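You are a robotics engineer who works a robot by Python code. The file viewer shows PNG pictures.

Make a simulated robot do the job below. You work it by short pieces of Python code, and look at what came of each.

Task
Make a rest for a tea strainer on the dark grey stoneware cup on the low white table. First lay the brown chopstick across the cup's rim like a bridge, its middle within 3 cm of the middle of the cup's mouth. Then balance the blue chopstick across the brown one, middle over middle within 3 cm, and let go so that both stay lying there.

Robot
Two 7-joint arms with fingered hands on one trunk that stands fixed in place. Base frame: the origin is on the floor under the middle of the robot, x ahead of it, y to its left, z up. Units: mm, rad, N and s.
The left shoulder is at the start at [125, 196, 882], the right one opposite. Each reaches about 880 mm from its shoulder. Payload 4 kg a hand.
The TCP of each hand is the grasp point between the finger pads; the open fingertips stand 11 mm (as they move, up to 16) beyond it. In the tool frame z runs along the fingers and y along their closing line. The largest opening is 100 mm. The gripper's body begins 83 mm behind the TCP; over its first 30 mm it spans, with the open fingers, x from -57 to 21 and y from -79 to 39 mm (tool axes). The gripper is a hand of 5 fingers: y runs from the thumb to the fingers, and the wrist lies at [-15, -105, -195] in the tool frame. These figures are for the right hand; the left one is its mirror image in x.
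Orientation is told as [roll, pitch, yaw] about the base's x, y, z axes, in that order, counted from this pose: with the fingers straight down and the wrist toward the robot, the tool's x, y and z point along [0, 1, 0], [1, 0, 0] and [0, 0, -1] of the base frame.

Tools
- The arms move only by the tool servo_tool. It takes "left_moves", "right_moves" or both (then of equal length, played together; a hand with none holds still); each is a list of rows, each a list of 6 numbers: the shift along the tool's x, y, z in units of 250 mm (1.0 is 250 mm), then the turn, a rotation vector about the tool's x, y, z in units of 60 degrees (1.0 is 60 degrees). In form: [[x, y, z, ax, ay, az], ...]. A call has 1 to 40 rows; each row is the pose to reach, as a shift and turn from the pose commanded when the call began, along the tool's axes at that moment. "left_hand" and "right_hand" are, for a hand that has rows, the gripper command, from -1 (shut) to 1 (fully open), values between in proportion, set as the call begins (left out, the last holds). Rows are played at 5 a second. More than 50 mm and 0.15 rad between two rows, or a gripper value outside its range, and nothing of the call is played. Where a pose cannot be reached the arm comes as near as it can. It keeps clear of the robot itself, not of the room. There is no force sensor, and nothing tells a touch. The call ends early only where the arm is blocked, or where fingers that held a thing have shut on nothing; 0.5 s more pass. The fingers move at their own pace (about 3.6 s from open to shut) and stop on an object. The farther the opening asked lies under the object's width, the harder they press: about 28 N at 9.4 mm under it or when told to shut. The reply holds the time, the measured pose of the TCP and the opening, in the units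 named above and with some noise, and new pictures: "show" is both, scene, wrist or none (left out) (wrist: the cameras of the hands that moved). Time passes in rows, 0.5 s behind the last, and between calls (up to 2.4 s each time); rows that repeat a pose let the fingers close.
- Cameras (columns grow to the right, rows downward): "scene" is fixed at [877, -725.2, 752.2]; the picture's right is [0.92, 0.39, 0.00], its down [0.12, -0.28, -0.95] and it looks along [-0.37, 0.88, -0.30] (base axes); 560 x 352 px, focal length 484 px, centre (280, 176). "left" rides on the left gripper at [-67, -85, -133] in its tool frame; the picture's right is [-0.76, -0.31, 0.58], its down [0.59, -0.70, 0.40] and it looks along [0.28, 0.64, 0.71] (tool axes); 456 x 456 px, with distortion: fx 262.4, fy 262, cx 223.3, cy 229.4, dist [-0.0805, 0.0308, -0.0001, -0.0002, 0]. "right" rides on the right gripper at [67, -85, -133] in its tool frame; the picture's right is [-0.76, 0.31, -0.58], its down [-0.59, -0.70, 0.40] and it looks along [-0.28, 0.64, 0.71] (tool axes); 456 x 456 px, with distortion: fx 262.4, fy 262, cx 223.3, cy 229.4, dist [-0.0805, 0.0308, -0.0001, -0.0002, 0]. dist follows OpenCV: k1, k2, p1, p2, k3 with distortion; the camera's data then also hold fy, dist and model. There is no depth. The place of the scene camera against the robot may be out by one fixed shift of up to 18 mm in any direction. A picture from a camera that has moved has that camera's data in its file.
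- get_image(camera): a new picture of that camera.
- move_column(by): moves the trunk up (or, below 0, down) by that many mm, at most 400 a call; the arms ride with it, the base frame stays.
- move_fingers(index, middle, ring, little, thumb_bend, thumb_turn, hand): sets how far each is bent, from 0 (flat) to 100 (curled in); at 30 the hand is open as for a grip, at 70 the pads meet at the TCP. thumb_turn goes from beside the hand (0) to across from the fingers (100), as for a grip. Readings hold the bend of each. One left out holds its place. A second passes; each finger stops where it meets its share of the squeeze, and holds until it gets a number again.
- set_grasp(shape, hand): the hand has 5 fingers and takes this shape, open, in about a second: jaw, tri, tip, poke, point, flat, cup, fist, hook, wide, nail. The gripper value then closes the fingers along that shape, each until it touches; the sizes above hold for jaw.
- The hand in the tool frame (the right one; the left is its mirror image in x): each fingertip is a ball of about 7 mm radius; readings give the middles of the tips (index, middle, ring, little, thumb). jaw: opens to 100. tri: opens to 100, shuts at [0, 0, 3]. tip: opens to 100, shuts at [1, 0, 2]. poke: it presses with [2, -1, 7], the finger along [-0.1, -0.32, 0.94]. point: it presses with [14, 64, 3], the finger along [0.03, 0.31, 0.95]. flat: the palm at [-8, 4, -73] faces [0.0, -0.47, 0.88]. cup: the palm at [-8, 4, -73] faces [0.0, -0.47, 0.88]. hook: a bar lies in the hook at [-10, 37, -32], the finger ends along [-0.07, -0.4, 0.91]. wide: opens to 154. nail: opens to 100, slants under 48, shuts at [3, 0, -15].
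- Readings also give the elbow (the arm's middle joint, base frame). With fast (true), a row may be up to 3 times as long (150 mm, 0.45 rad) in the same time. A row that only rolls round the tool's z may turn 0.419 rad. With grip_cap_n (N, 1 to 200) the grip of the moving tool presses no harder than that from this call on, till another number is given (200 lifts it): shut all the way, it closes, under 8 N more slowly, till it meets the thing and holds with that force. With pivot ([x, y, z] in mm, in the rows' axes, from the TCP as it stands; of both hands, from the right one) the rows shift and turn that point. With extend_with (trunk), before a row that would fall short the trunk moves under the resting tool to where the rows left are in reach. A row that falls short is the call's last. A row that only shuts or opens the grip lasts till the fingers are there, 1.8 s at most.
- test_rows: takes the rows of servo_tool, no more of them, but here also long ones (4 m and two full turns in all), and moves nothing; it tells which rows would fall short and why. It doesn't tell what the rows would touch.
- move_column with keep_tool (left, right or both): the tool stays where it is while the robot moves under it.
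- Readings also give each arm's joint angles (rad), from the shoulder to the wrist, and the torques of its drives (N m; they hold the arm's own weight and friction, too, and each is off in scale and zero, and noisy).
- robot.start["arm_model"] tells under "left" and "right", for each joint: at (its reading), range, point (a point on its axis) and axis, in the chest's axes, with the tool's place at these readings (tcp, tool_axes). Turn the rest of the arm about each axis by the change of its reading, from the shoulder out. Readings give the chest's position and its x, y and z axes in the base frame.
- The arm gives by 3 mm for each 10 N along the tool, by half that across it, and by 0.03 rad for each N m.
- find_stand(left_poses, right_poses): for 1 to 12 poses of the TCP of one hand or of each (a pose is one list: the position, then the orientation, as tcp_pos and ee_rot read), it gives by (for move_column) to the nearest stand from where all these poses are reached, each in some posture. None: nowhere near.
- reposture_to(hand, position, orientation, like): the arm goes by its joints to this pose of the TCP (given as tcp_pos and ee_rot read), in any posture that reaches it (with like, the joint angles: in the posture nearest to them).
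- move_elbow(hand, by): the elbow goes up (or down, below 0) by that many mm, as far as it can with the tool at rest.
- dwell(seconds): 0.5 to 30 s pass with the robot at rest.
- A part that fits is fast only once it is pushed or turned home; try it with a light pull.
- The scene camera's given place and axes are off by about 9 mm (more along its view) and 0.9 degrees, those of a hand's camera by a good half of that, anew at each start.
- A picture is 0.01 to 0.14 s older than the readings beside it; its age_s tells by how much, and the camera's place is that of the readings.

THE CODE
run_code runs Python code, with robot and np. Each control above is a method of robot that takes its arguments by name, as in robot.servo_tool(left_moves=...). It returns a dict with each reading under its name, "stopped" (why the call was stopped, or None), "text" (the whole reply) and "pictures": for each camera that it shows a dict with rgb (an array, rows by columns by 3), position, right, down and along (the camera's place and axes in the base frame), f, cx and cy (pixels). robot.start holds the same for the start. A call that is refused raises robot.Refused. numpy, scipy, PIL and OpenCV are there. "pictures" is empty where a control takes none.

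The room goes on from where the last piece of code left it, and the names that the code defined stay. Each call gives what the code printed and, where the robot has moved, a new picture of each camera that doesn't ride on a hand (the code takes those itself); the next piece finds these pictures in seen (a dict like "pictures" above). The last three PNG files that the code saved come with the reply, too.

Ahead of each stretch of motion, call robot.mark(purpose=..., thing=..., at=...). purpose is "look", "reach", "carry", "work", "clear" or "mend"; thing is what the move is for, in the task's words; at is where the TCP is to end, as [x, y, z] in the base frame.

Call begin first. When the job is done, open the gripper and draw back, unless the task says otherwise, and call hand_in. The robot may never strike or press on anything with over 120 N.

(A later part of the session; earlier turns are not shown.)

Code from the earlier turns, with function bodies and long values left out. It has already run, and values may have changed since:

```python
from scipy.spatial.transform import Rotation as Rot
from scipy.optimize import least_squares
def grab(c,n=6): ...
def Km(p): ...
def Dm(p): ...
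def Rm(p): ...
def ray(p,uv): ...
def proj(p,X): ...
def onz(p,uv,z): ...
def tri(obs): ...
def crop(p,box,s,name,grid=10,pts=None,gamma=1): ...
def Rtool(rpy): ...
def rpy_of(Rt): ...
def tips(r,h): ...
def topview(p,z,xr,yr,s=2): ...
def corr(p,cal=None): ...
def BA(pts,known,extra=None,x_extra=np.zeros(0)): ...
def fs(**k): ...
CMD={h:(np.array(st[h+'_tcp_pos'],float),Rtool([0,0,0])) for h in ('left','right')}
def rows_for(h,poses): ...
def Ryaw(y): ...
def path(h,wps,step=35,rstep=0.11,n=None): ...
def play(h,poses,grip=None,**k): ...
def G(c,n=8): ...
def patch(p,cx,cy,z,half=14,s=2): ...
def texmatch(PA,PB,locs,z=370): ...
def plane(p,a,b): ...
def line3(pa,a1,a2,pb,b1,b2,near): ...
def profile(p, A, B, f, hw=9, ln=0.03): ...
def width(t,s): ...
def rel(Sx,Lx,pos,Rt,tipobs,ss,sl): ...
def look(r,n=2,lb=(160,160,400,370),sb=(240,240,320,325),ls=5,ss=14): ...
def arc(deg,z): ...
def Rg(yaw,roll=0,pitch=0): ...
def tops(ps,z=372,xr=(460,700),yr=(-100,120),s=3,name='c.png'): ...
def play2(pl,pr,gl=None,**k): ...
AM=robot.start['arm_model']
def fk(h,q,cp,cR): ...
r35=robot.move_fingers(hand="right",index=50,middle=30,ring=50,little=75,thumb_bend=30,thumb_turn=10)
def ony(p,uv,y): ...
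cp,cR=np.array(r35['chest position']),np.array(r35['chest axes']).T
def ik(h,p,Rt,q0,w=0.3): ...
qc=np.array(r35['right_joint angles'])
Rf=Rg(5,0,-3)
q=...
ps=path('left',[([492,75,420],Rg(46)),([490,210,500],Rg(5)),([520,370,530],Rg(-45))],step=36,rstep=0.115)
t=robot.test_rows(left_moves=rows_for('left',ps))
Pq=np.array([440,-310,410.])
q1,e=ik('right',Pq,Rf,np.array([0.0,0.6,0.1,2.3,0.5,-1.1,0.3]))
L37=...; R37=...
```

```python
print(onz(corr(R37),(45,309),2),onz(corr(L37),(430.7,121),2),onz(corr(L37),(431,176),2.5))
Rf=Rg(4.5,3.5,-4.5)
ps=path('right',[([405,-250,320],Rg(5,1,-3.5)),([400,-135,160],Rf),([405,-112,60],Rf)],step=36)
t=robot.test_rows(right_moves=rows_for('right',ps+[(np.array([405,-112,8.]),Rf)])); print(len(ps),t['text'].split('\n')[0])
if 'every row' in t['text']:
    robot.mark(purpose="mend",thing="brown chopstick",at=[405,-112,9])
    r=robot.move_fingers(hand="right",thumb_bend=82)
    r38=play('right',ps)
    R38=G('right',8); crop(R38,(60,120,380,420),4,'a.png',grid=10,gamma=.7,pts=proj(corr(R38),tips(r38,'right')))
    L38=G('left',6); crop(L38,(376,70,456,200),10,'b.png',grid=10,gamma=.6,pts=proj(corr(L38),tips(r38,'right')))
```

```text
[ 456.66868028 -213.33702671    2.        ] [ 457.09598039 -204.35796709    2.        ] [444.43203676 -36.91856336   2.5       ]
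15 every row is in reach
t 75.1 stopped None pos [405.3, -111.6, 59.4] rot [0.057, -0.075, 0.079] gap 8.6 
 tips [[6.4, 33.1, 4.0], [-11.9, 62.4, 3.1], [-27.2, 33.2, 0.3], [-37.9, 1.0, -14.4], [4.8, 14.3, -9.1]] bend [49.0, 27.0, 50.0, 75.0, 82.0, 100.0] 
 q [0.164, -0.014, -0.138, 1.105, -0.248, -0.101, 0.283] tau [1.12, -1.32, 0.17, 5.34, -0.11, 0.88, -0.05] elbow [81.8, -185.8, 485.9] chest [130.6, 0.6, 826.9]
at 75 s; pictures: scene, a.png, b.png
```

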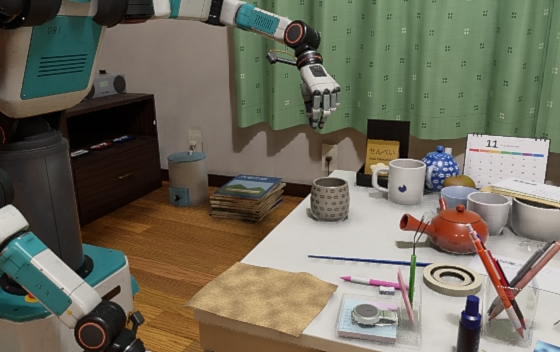

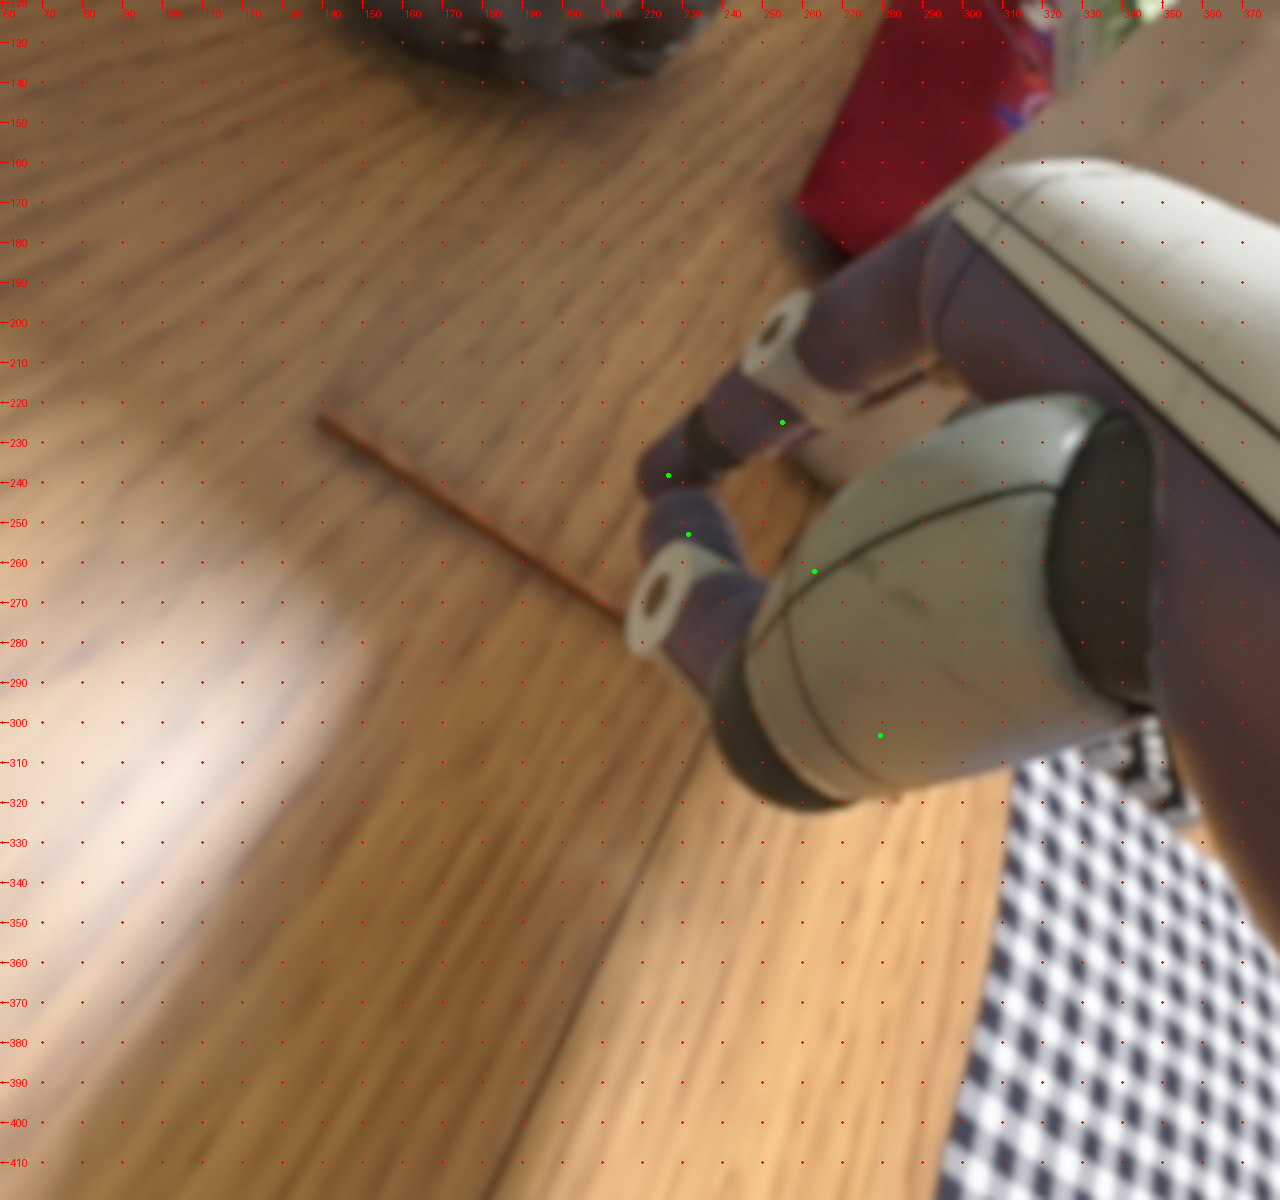

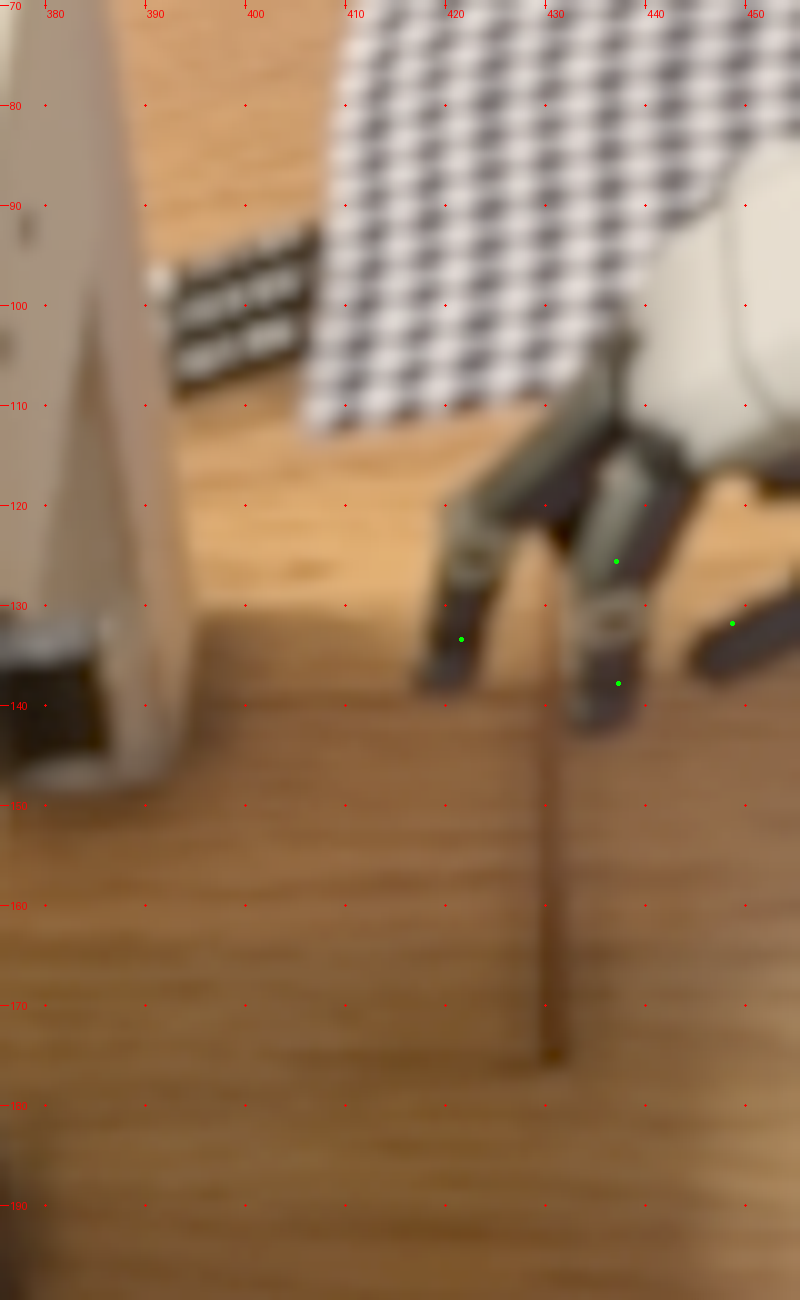

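```python
b=corr(R38); E1,E2=onz(b,(139,225),2.6),onz(b,(214,275),2.3); T_=onz(corr(R37),(45,309),2); print(E1,E2,T_)
uf=(E1-T_); uf[2]=0; uf/=np.linalg.norm(uf); yf=np.degrees(np.arctan2(uf[1],uf[0]))-90; print(yf,np.degrees(np.arctan2(*(E1-E2)[1::-1]))-90)
Rf=Rg(yf,3.5,-4.5); g=E1-68*uf
pf=g-Rf@np.array([-11,46,9.]); pf[2]=6.8-(Rf@np.array([-11,52,4.7]))[2]; print(pf,[(pf+Rf@np.array(t_)).round(1) for t_ in r38['right_fingertips']])
def lookR(r,n=3,box=(150,160,300,300)):
    Rx=G('right',n); crop(Rx,box,8,'a.png',grid=10,gamma=.6,pts=proj(corr(Rx),tips(r,'right')))
    Lx=G('left',n); crop(Lx,(400,110,456,185),14,'b.png',grid=10,gamma=.5)
    return Rx,Lx
robot.mark(purpose="mend",thing="brown chopstick",at=[float(v) for v in pf])
r39=play('right',[(pf+[0,0,dz],Rf) for dz in (38,20,8,3)],grip_cap_n=4)
R39,L39=lookR(r39,6)
```

```text
[441.01466531 -45.78921809   2.6       ] [ 447.63499053 -124.96740157    2.3       ] [ 456.66868028 -213.33702671    2.        ]
5.33765746340741 4.779554369725304
[ 399.95654671 -107.44596147    8.06636289] [array([432.5, -97.7,   7.1]), array([ 463.3, -113.3,    9.2]), array([ 435.6, -131.4,    8.7]), array([ 403.6, -146. ,   20.2]), array([ 413. , -102. ,   18.5])]
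t 76.1 stopped None pos [399.4, -107.3, 12.0] rot [0.058, -0.075, 0.089] gap 8.6 
 tips [[6.4, 33.1, 4.0], [-11.9, 62.4, 3.1], [-27.2, 33.2, 0.3], [-37.9, 1.0, -14.4], [4.8, 14.3, -9.1]] bend [49.0, 27.0, 50.0, 75.0, 82.0, 100.0] 
 q [0.321, -0.082, -0.014, 0.712, -0.302, 0.14, 0.215] tau [2.33, -1.97, -0.32, 4.4, -0.06, 0.92, 0.06] elbow [135.3, -168.3, 480.2] chest [130.7, 0.6, 826.9]
at 76 s; pictures: scene, a.png, b.png
```

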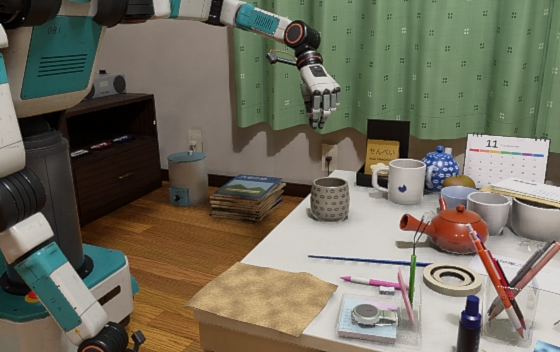

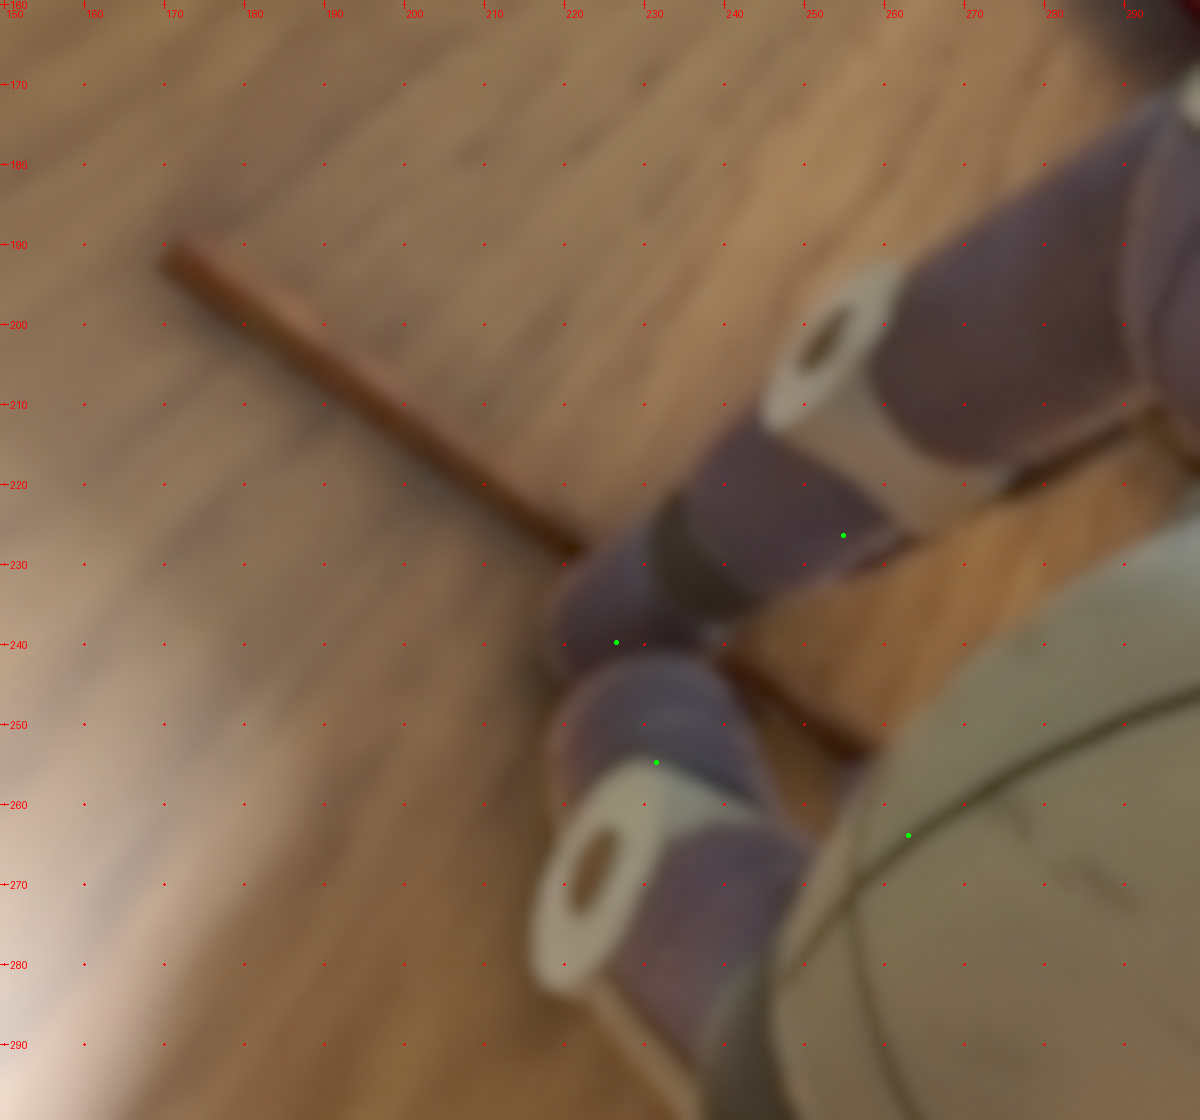

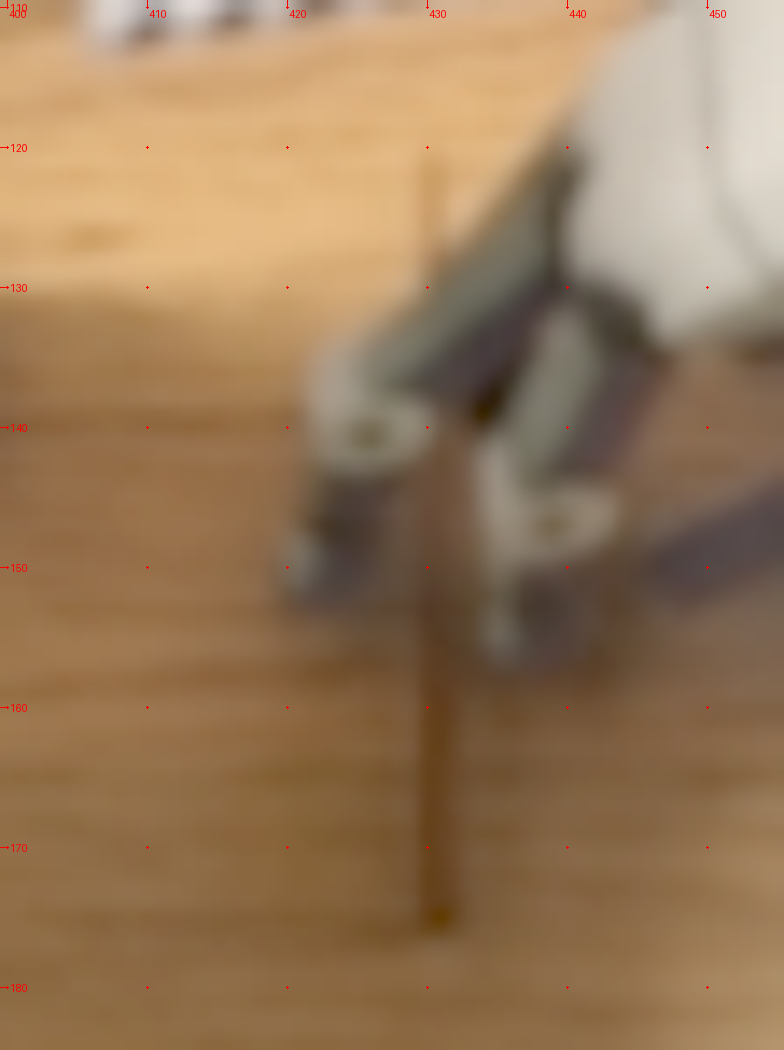

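```python
Rx=G('right',4); Lx=G('left',4); Sx=G('scene',2)
crop(Rx,(120,130,330,340),5,'a.png',grid=10,gamma=.6)
crop(Lx,(0,0,456,456),2,'b.png',grid=50,gamma=.6)
crop(Sx,(0,0,560,352),2,'c.png',grid=50,gamma=.7)
```

```text
at 76 s; pictures: a.png, b.png, c.png
```

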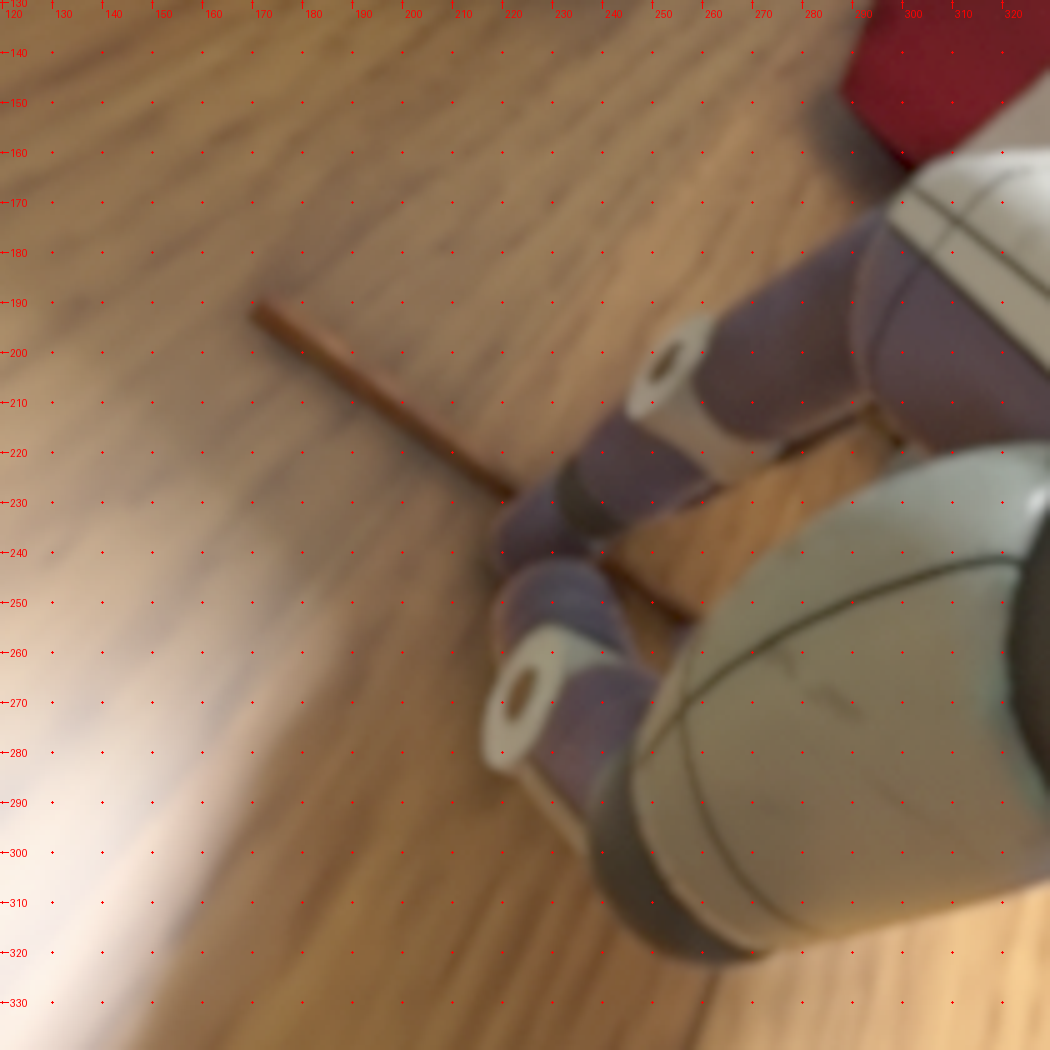

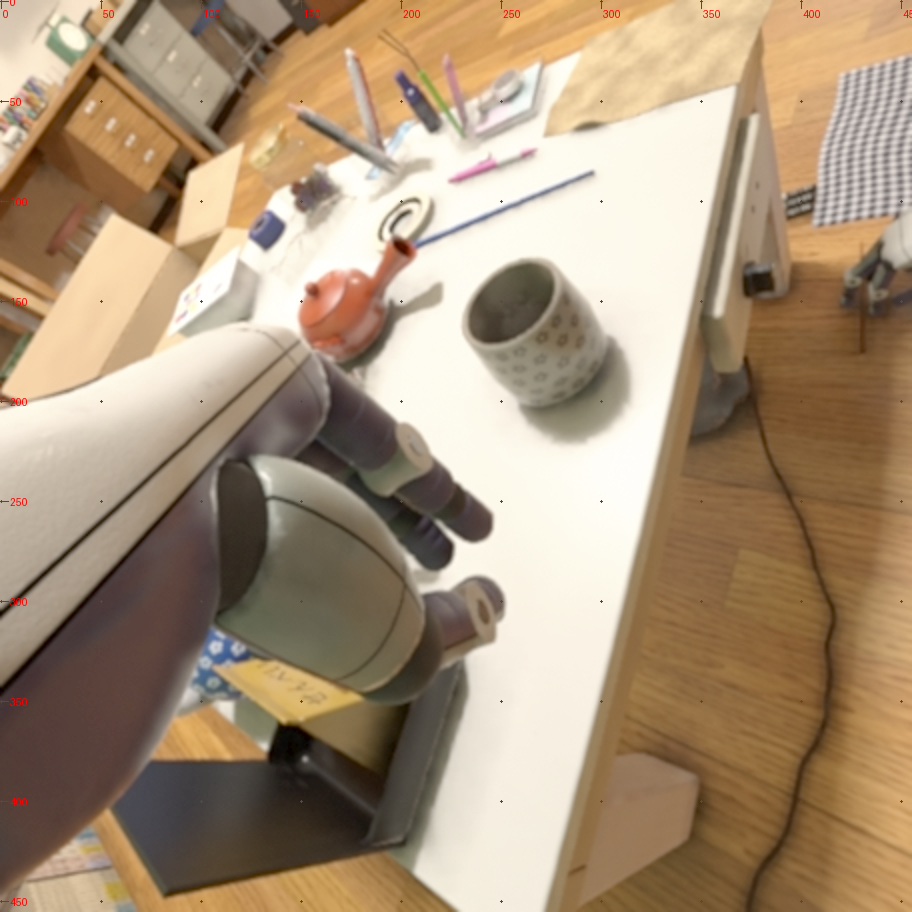

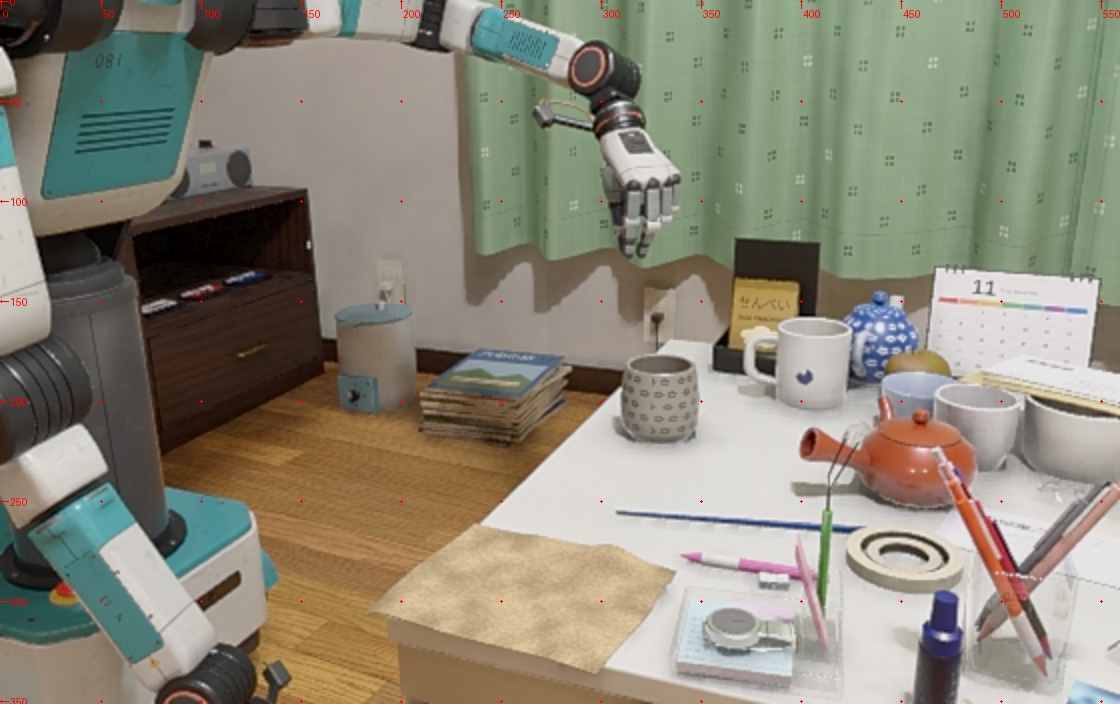

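```python
yh=Rf[:,1].copy(); yh[2]=0; yh/=np.linalg.norm(yh)
p1=pf+yh*2+[0,0,0.7]
robot.mark(purpose="reach",thing="brown chopstick",at=[float(v) for v in p1])
r=play('right',[(p1,Rf)])
print(tips(r,'right').round(1))
Rx,Lx=lookR(r)
```

```text
t 76.6 stopped None pos [402.5, -106.9, 8.7] rot [0.057, -0.075, 0.089] gap 8.6 
 tips [[6.4, 33.1, 4.0], [-11.9, 62.4, 3.1], [-27.2, 33.2, 0.3], [-37.9, 1.0, -14.4], [4.8, 14.3, -9.1]] bend [49.0, 27.0, 50.0, 75.0, 82.0, 100.0] 
 q [0.337, -0.086, -0.002, 0.682, -0.304, 0.152, 0.206] tau [3.03, -2.43, 0.25, 4.32, -0.15, 0.86, -0.02] elbow [139.7, -167.9, 480.1] chest [130.7, 0.7, 826.9]
[[ 435.1  -97.4    7.6]
 [ 465.8 -113.     9.6]
 [ 438.  -131.     9.3]
 [ 406.  -145.4   21. ]
 [ 415.6 -101.4   19.1]]
at 77 s; pictures: scene, a.png, b.png
```

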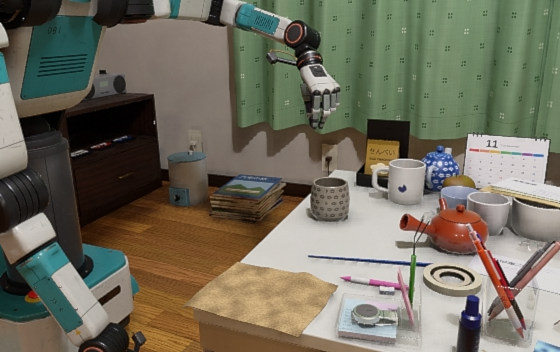

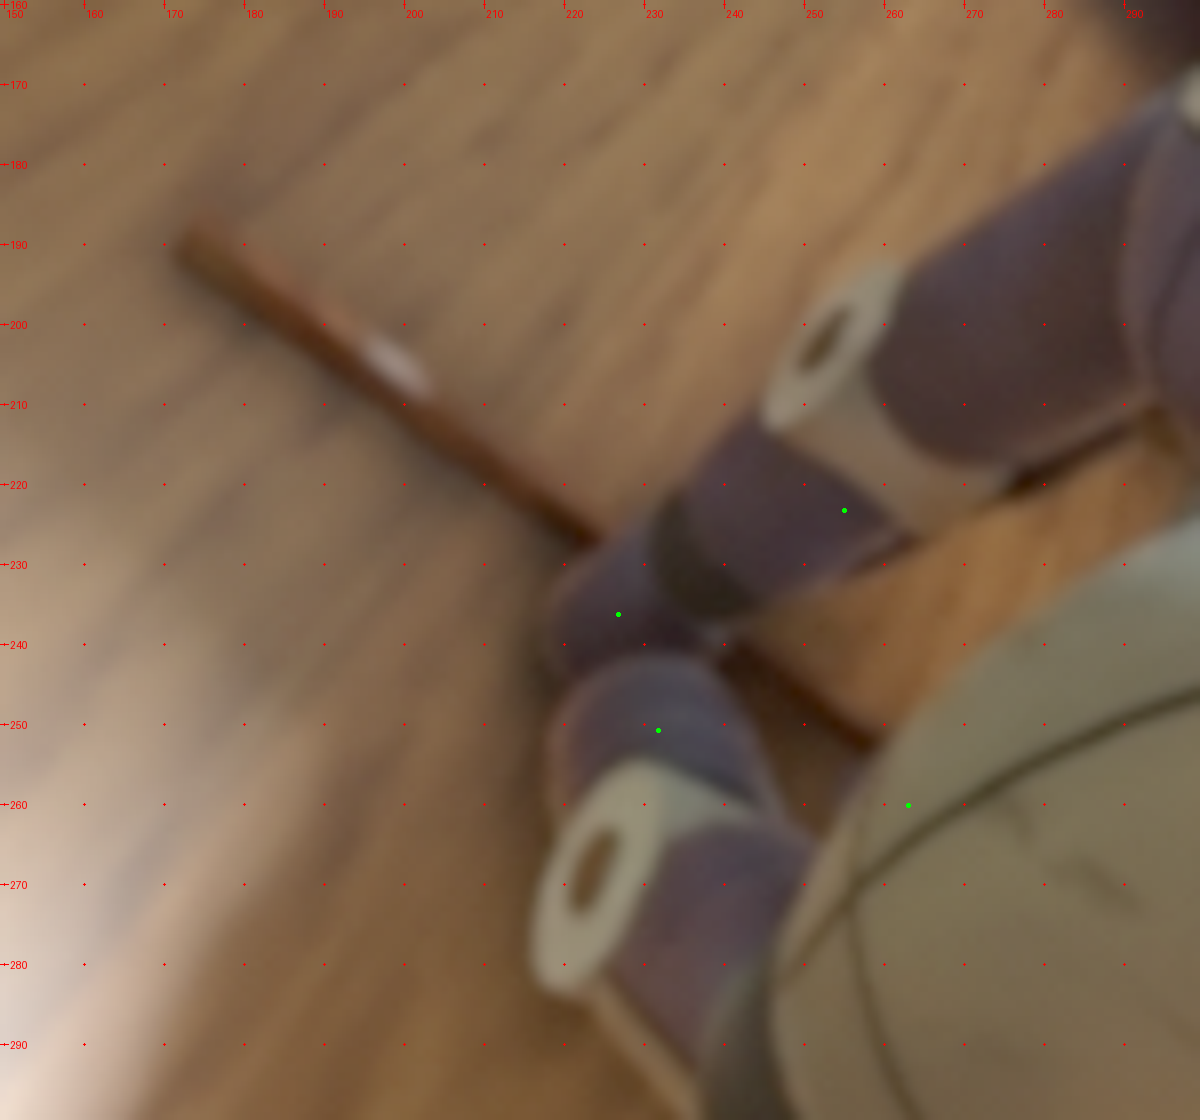

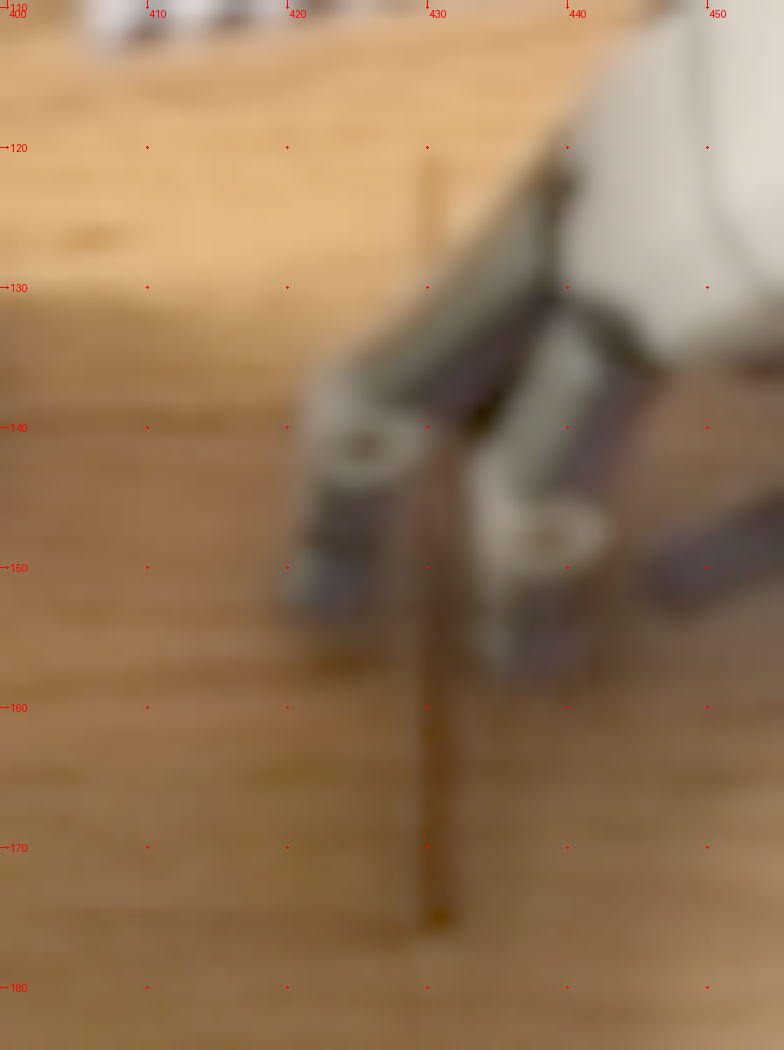

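```python
p1=pf+yh*3+[0,0,-0.5]
robot.mark(purpose="reach",thing="brown chopstick",at=[float(v) for v in p1])
r=play('right',[(p1,Rf)])
print(tips(r,'right').round(1))
Rx,Lx=lookR(r)
```

```text
t 77.3 stopped None pos [403.3, -108.1, 8.0] rot [0.057, -0.075, 0.089] gap 8.6 
 tips [[6.4, 33.1, 4.0], [-11.9, 62.4, 3.1], [-27.2, 33.2, 0.3], [-37.9, 1.0, -14.4], [4.8, 14.3, -9.1]] bend [49.0, 27.0, 50.0, 75.0, 82.0, 100.0] 
 q [0.347, -0.086, 0.002, 0.663, -0.304, 0.161, 0.204] tau [2.84, -1.61, 0.25, 4.08, -0.06, 0.84, 0.05] elbow [143.3, -168.2, 476.4] chest [130.6, 0.6, 826.9]
[[ 435.9  -98.6    6.9]
 [ 466.6 -114.2    8.9]
 [ 438.8 -132.2    8.6]
 [ 406.8 -146.6   20.3]
 [ 416.4 -102.6   18.4]]
at 77 s; pictures: scene, a.png, b.png
```

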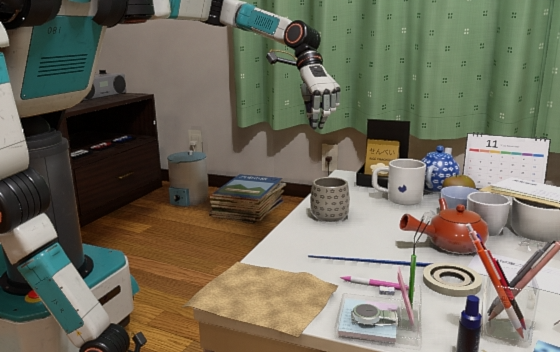

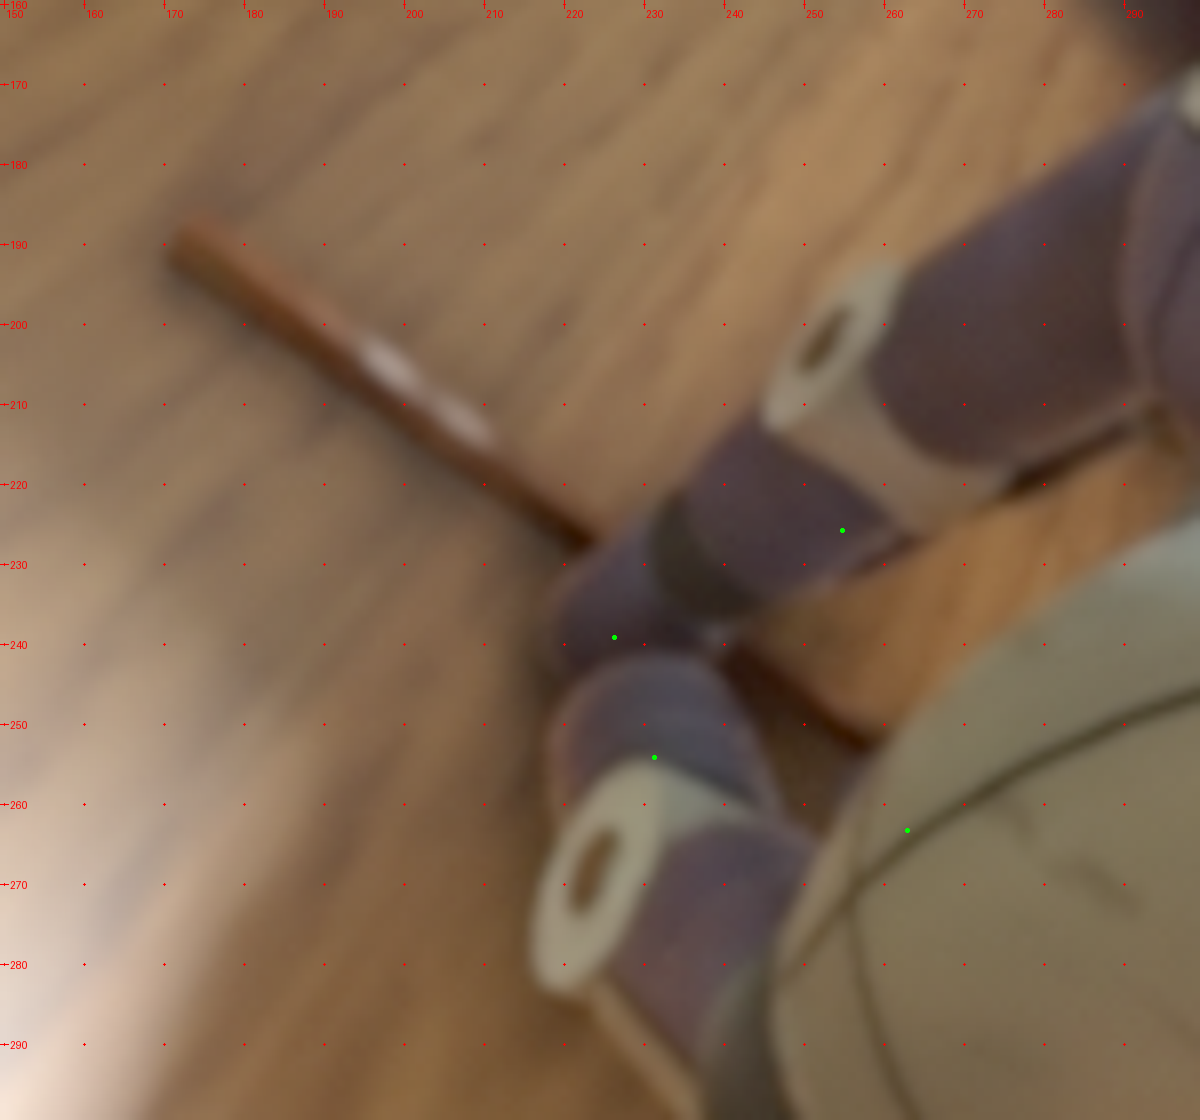

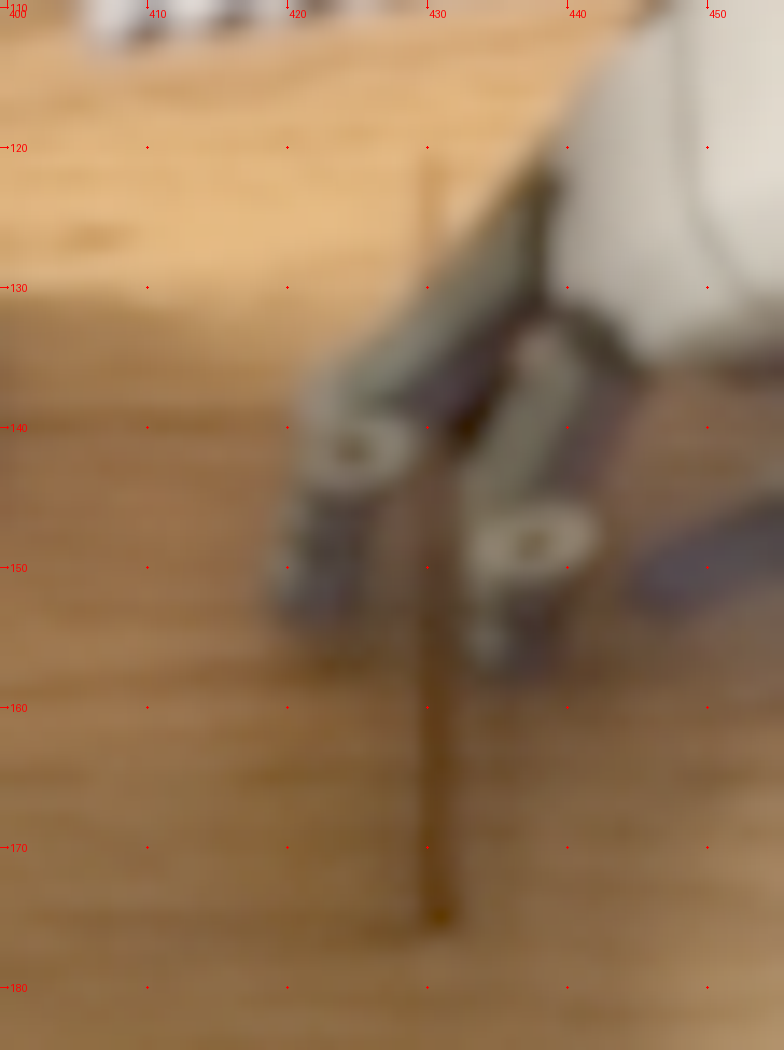

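```python
p1=pf+yh*3+[0,0,-1.7]
robot.mark(purpose="reach",thing="brown chopstick",at=[float(v) for v in p1])
r=play('right',[(p1,Rf)])
print(tips(r,'right').round(1))
Rx,Lx=lookR(r)
```

```text
t 78.0 stopped None pos [403.7, -105.9, 8.4] rot [0.058, -0.078, 0.089] gap 9.4 
 tips [[6.4, 33.1, 4.0], [-11.9, 62.4, 3.1], [-27.2, 33.2, 0.3], [-37.9, 1.0, -14.4], [4.8, 14.3, -9.1]] bend [49.0, 27.0, 50.0, 75.0, 82.0, 100.0] 
 q [0.353, -0.087, 0.007, 0.653, -0.305, 0.171, 0.201] tau [3.88, -1.95, 0.56, 3.56, -0.07, 0.82, -0.05] elbow [143.7, -168.1, 478.8] chest [130.5, 0.7, 827.0]
[[ 436.3  -96.3    7.4]
 [ 467.  -112.     9.5]
 [ 439.2 -130.     9.1]
 [ 407.2 -144.4   20.6]
 [ 416.8 -100.5   18.8]]
at 78 s; pictures: scene, a.png, b.png
```

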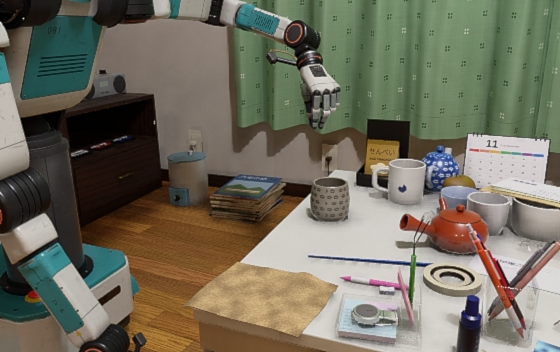

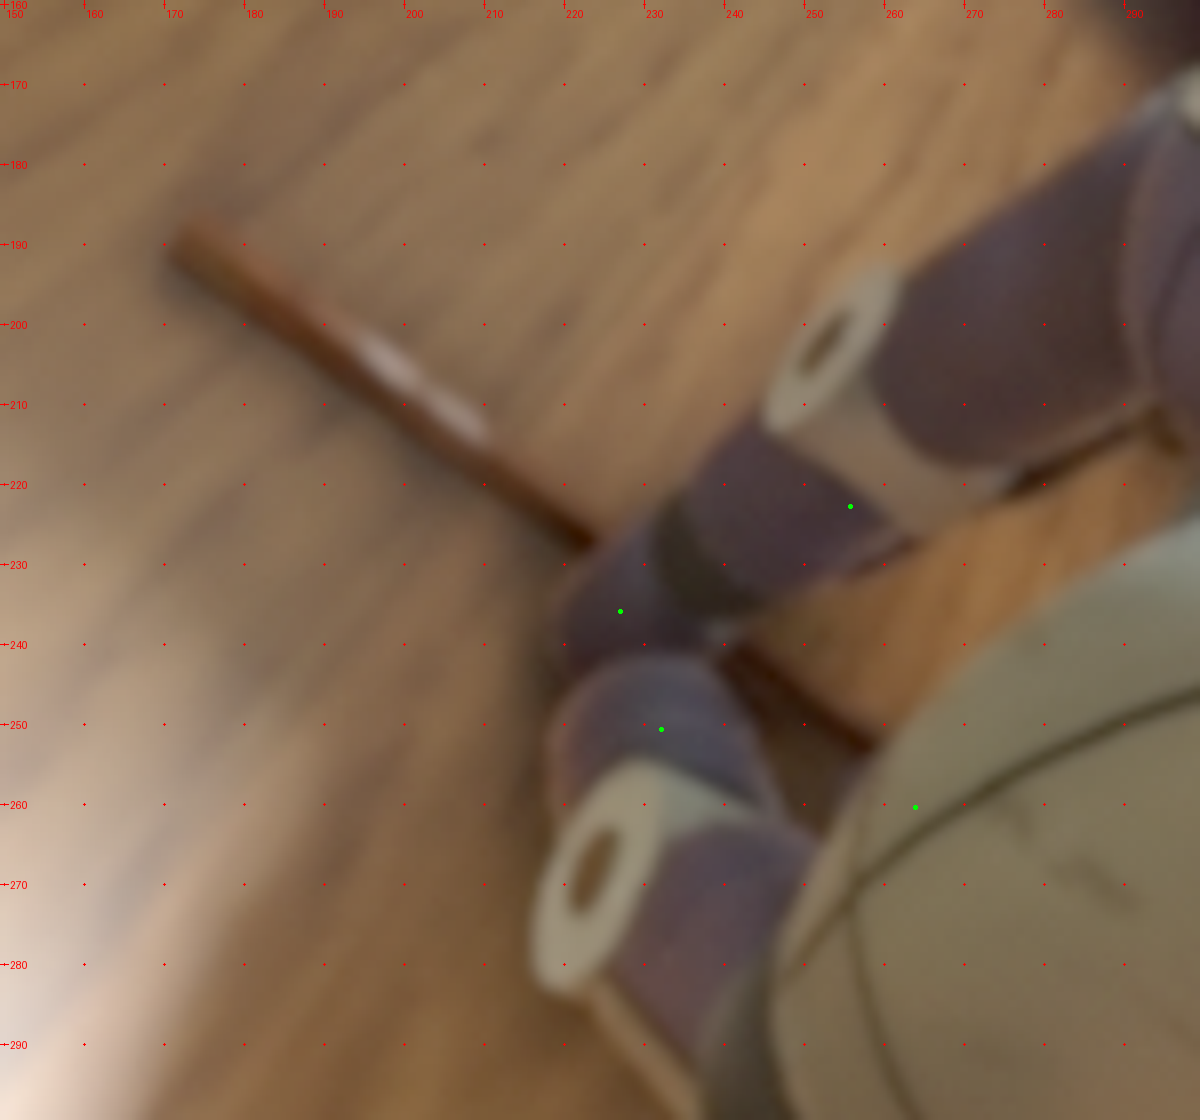

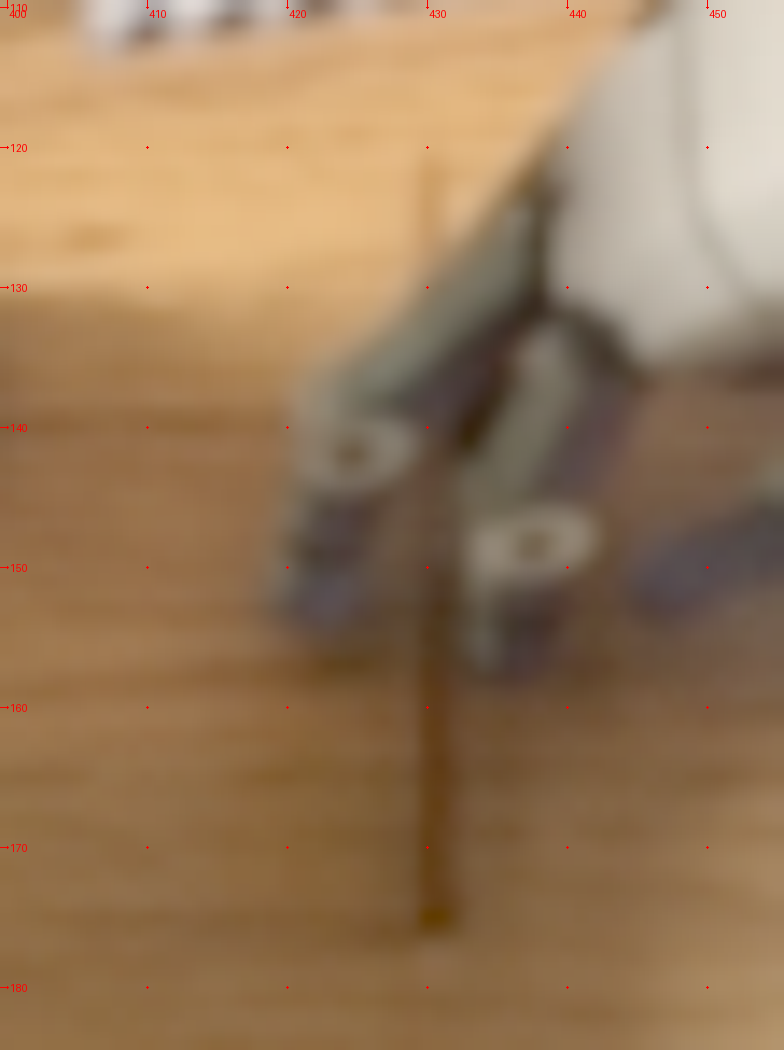

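```python
R_a=Rx
p1=pf+yh*3.5+[0,0,0.9]
robot.mark(purpose="reach",thing="brown chopstick",at=[float(v) for v in p1])
r=play('right',[(p1,Rf)])
R_b=G('right',2)
r=robot.move_fingers(hand="right",middle=37)
print(r['text'])
print(tips(r,'right').round(1))
Rx,Lx=lookR(r)
```

```text
t 78.5 stopped None pos [402.1, -107.1, 8.3] rot [0.056, -0.076, 0.09] gap 10.3 
 tips [[5.7, 33.9, 4.3], [-11.9, 62.4, 3.1], [-27.2, 33.2, 0.3], [-37.9, 1.0, -14.4], [4.8, 14.3, -9.1]] bend [48.0, 27.0, 50.0, 75.0, 82.0, 100.0] 
 q [0.342, -0.086, -0.002, 0.677, -0.304, 0.152, 0.208] tau [3.69, -1.98, 0.26, 3.89, -0.07, 0.88, 0.08] elbow [143.0, -166.6, 477.9] chest [130.6, 0.6, 826.9]
t: 79.4
left_tcp_pos: [520.0, 370.2, 530.0]
left_ee_rot: [-0.003, 0.003, -0.786]
left_finger_gap: 9.3
left_shape: tri
left_bend: [66.0, 66.0, 94.0, 96.0, 67.0, 100.0]
left_fingertips: [[-9.5, 12.5, 3.3], [8.3, 11.5, 4.2], [23.0, -16.1, -41.0], [32.8, -16.0, -49.1], [-0.1, -11.8, 2.8]]
left_joint angles: [2.093, 1.616, -1.927, 1.979, 1.815, -0.74, -0.604]
left_joint torques: [5.14, -0.82, 4.92, 0.05, 0.55, 0.47, 0.0]
left_elbow: [160.9, 540.8, 810.4]
right_tcp_pos: [402.2, -107.0, 8.3]
right_ee_rot: [0.056, -0.076, 0.09]
right_finger_gap: 10.4
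right_shape: fingers
right_bend: [48.0, 31.0, 50.0, 75.0, 82.0, 100.0]
right_fingertips: [[5.7, 33.9, 4.3], [-11.4, 55.9, 4.9], [-27.2, 33.2, 0.3], [-37.9, 1.0, -14.4], [4.8, 14.3, -9.1]]
right_joint angles: [0.342, -0.086, -0.002, 0.675, -0.304, 0.152, 0.208]
right_joint torques: [3.33, -2.34, 0.19, 3.71, -0.04, 0.98, -0.02]
right_elbow: [143.0, -166.6, 477.9]
trunk travel left (down, up): [-26.0, 721.0]
chest position: [130.6, 0.6, 826.9]
chest axes: [[0.8995, 0.0, -0.4369], [0.0, 1.0, -0.0001], [0.4369, 0.0002, 0.8995]]
[[ 435.6  -98.     6.9]
 [ 459.1 -113.     7. ]
 [ 437.7 -131.     9. ]
 [ 405.7 -145.5   20.6]
 [ 415.3 -101.5   18.7]]
at 79 s; pictures: scene, a.png, b.png
```

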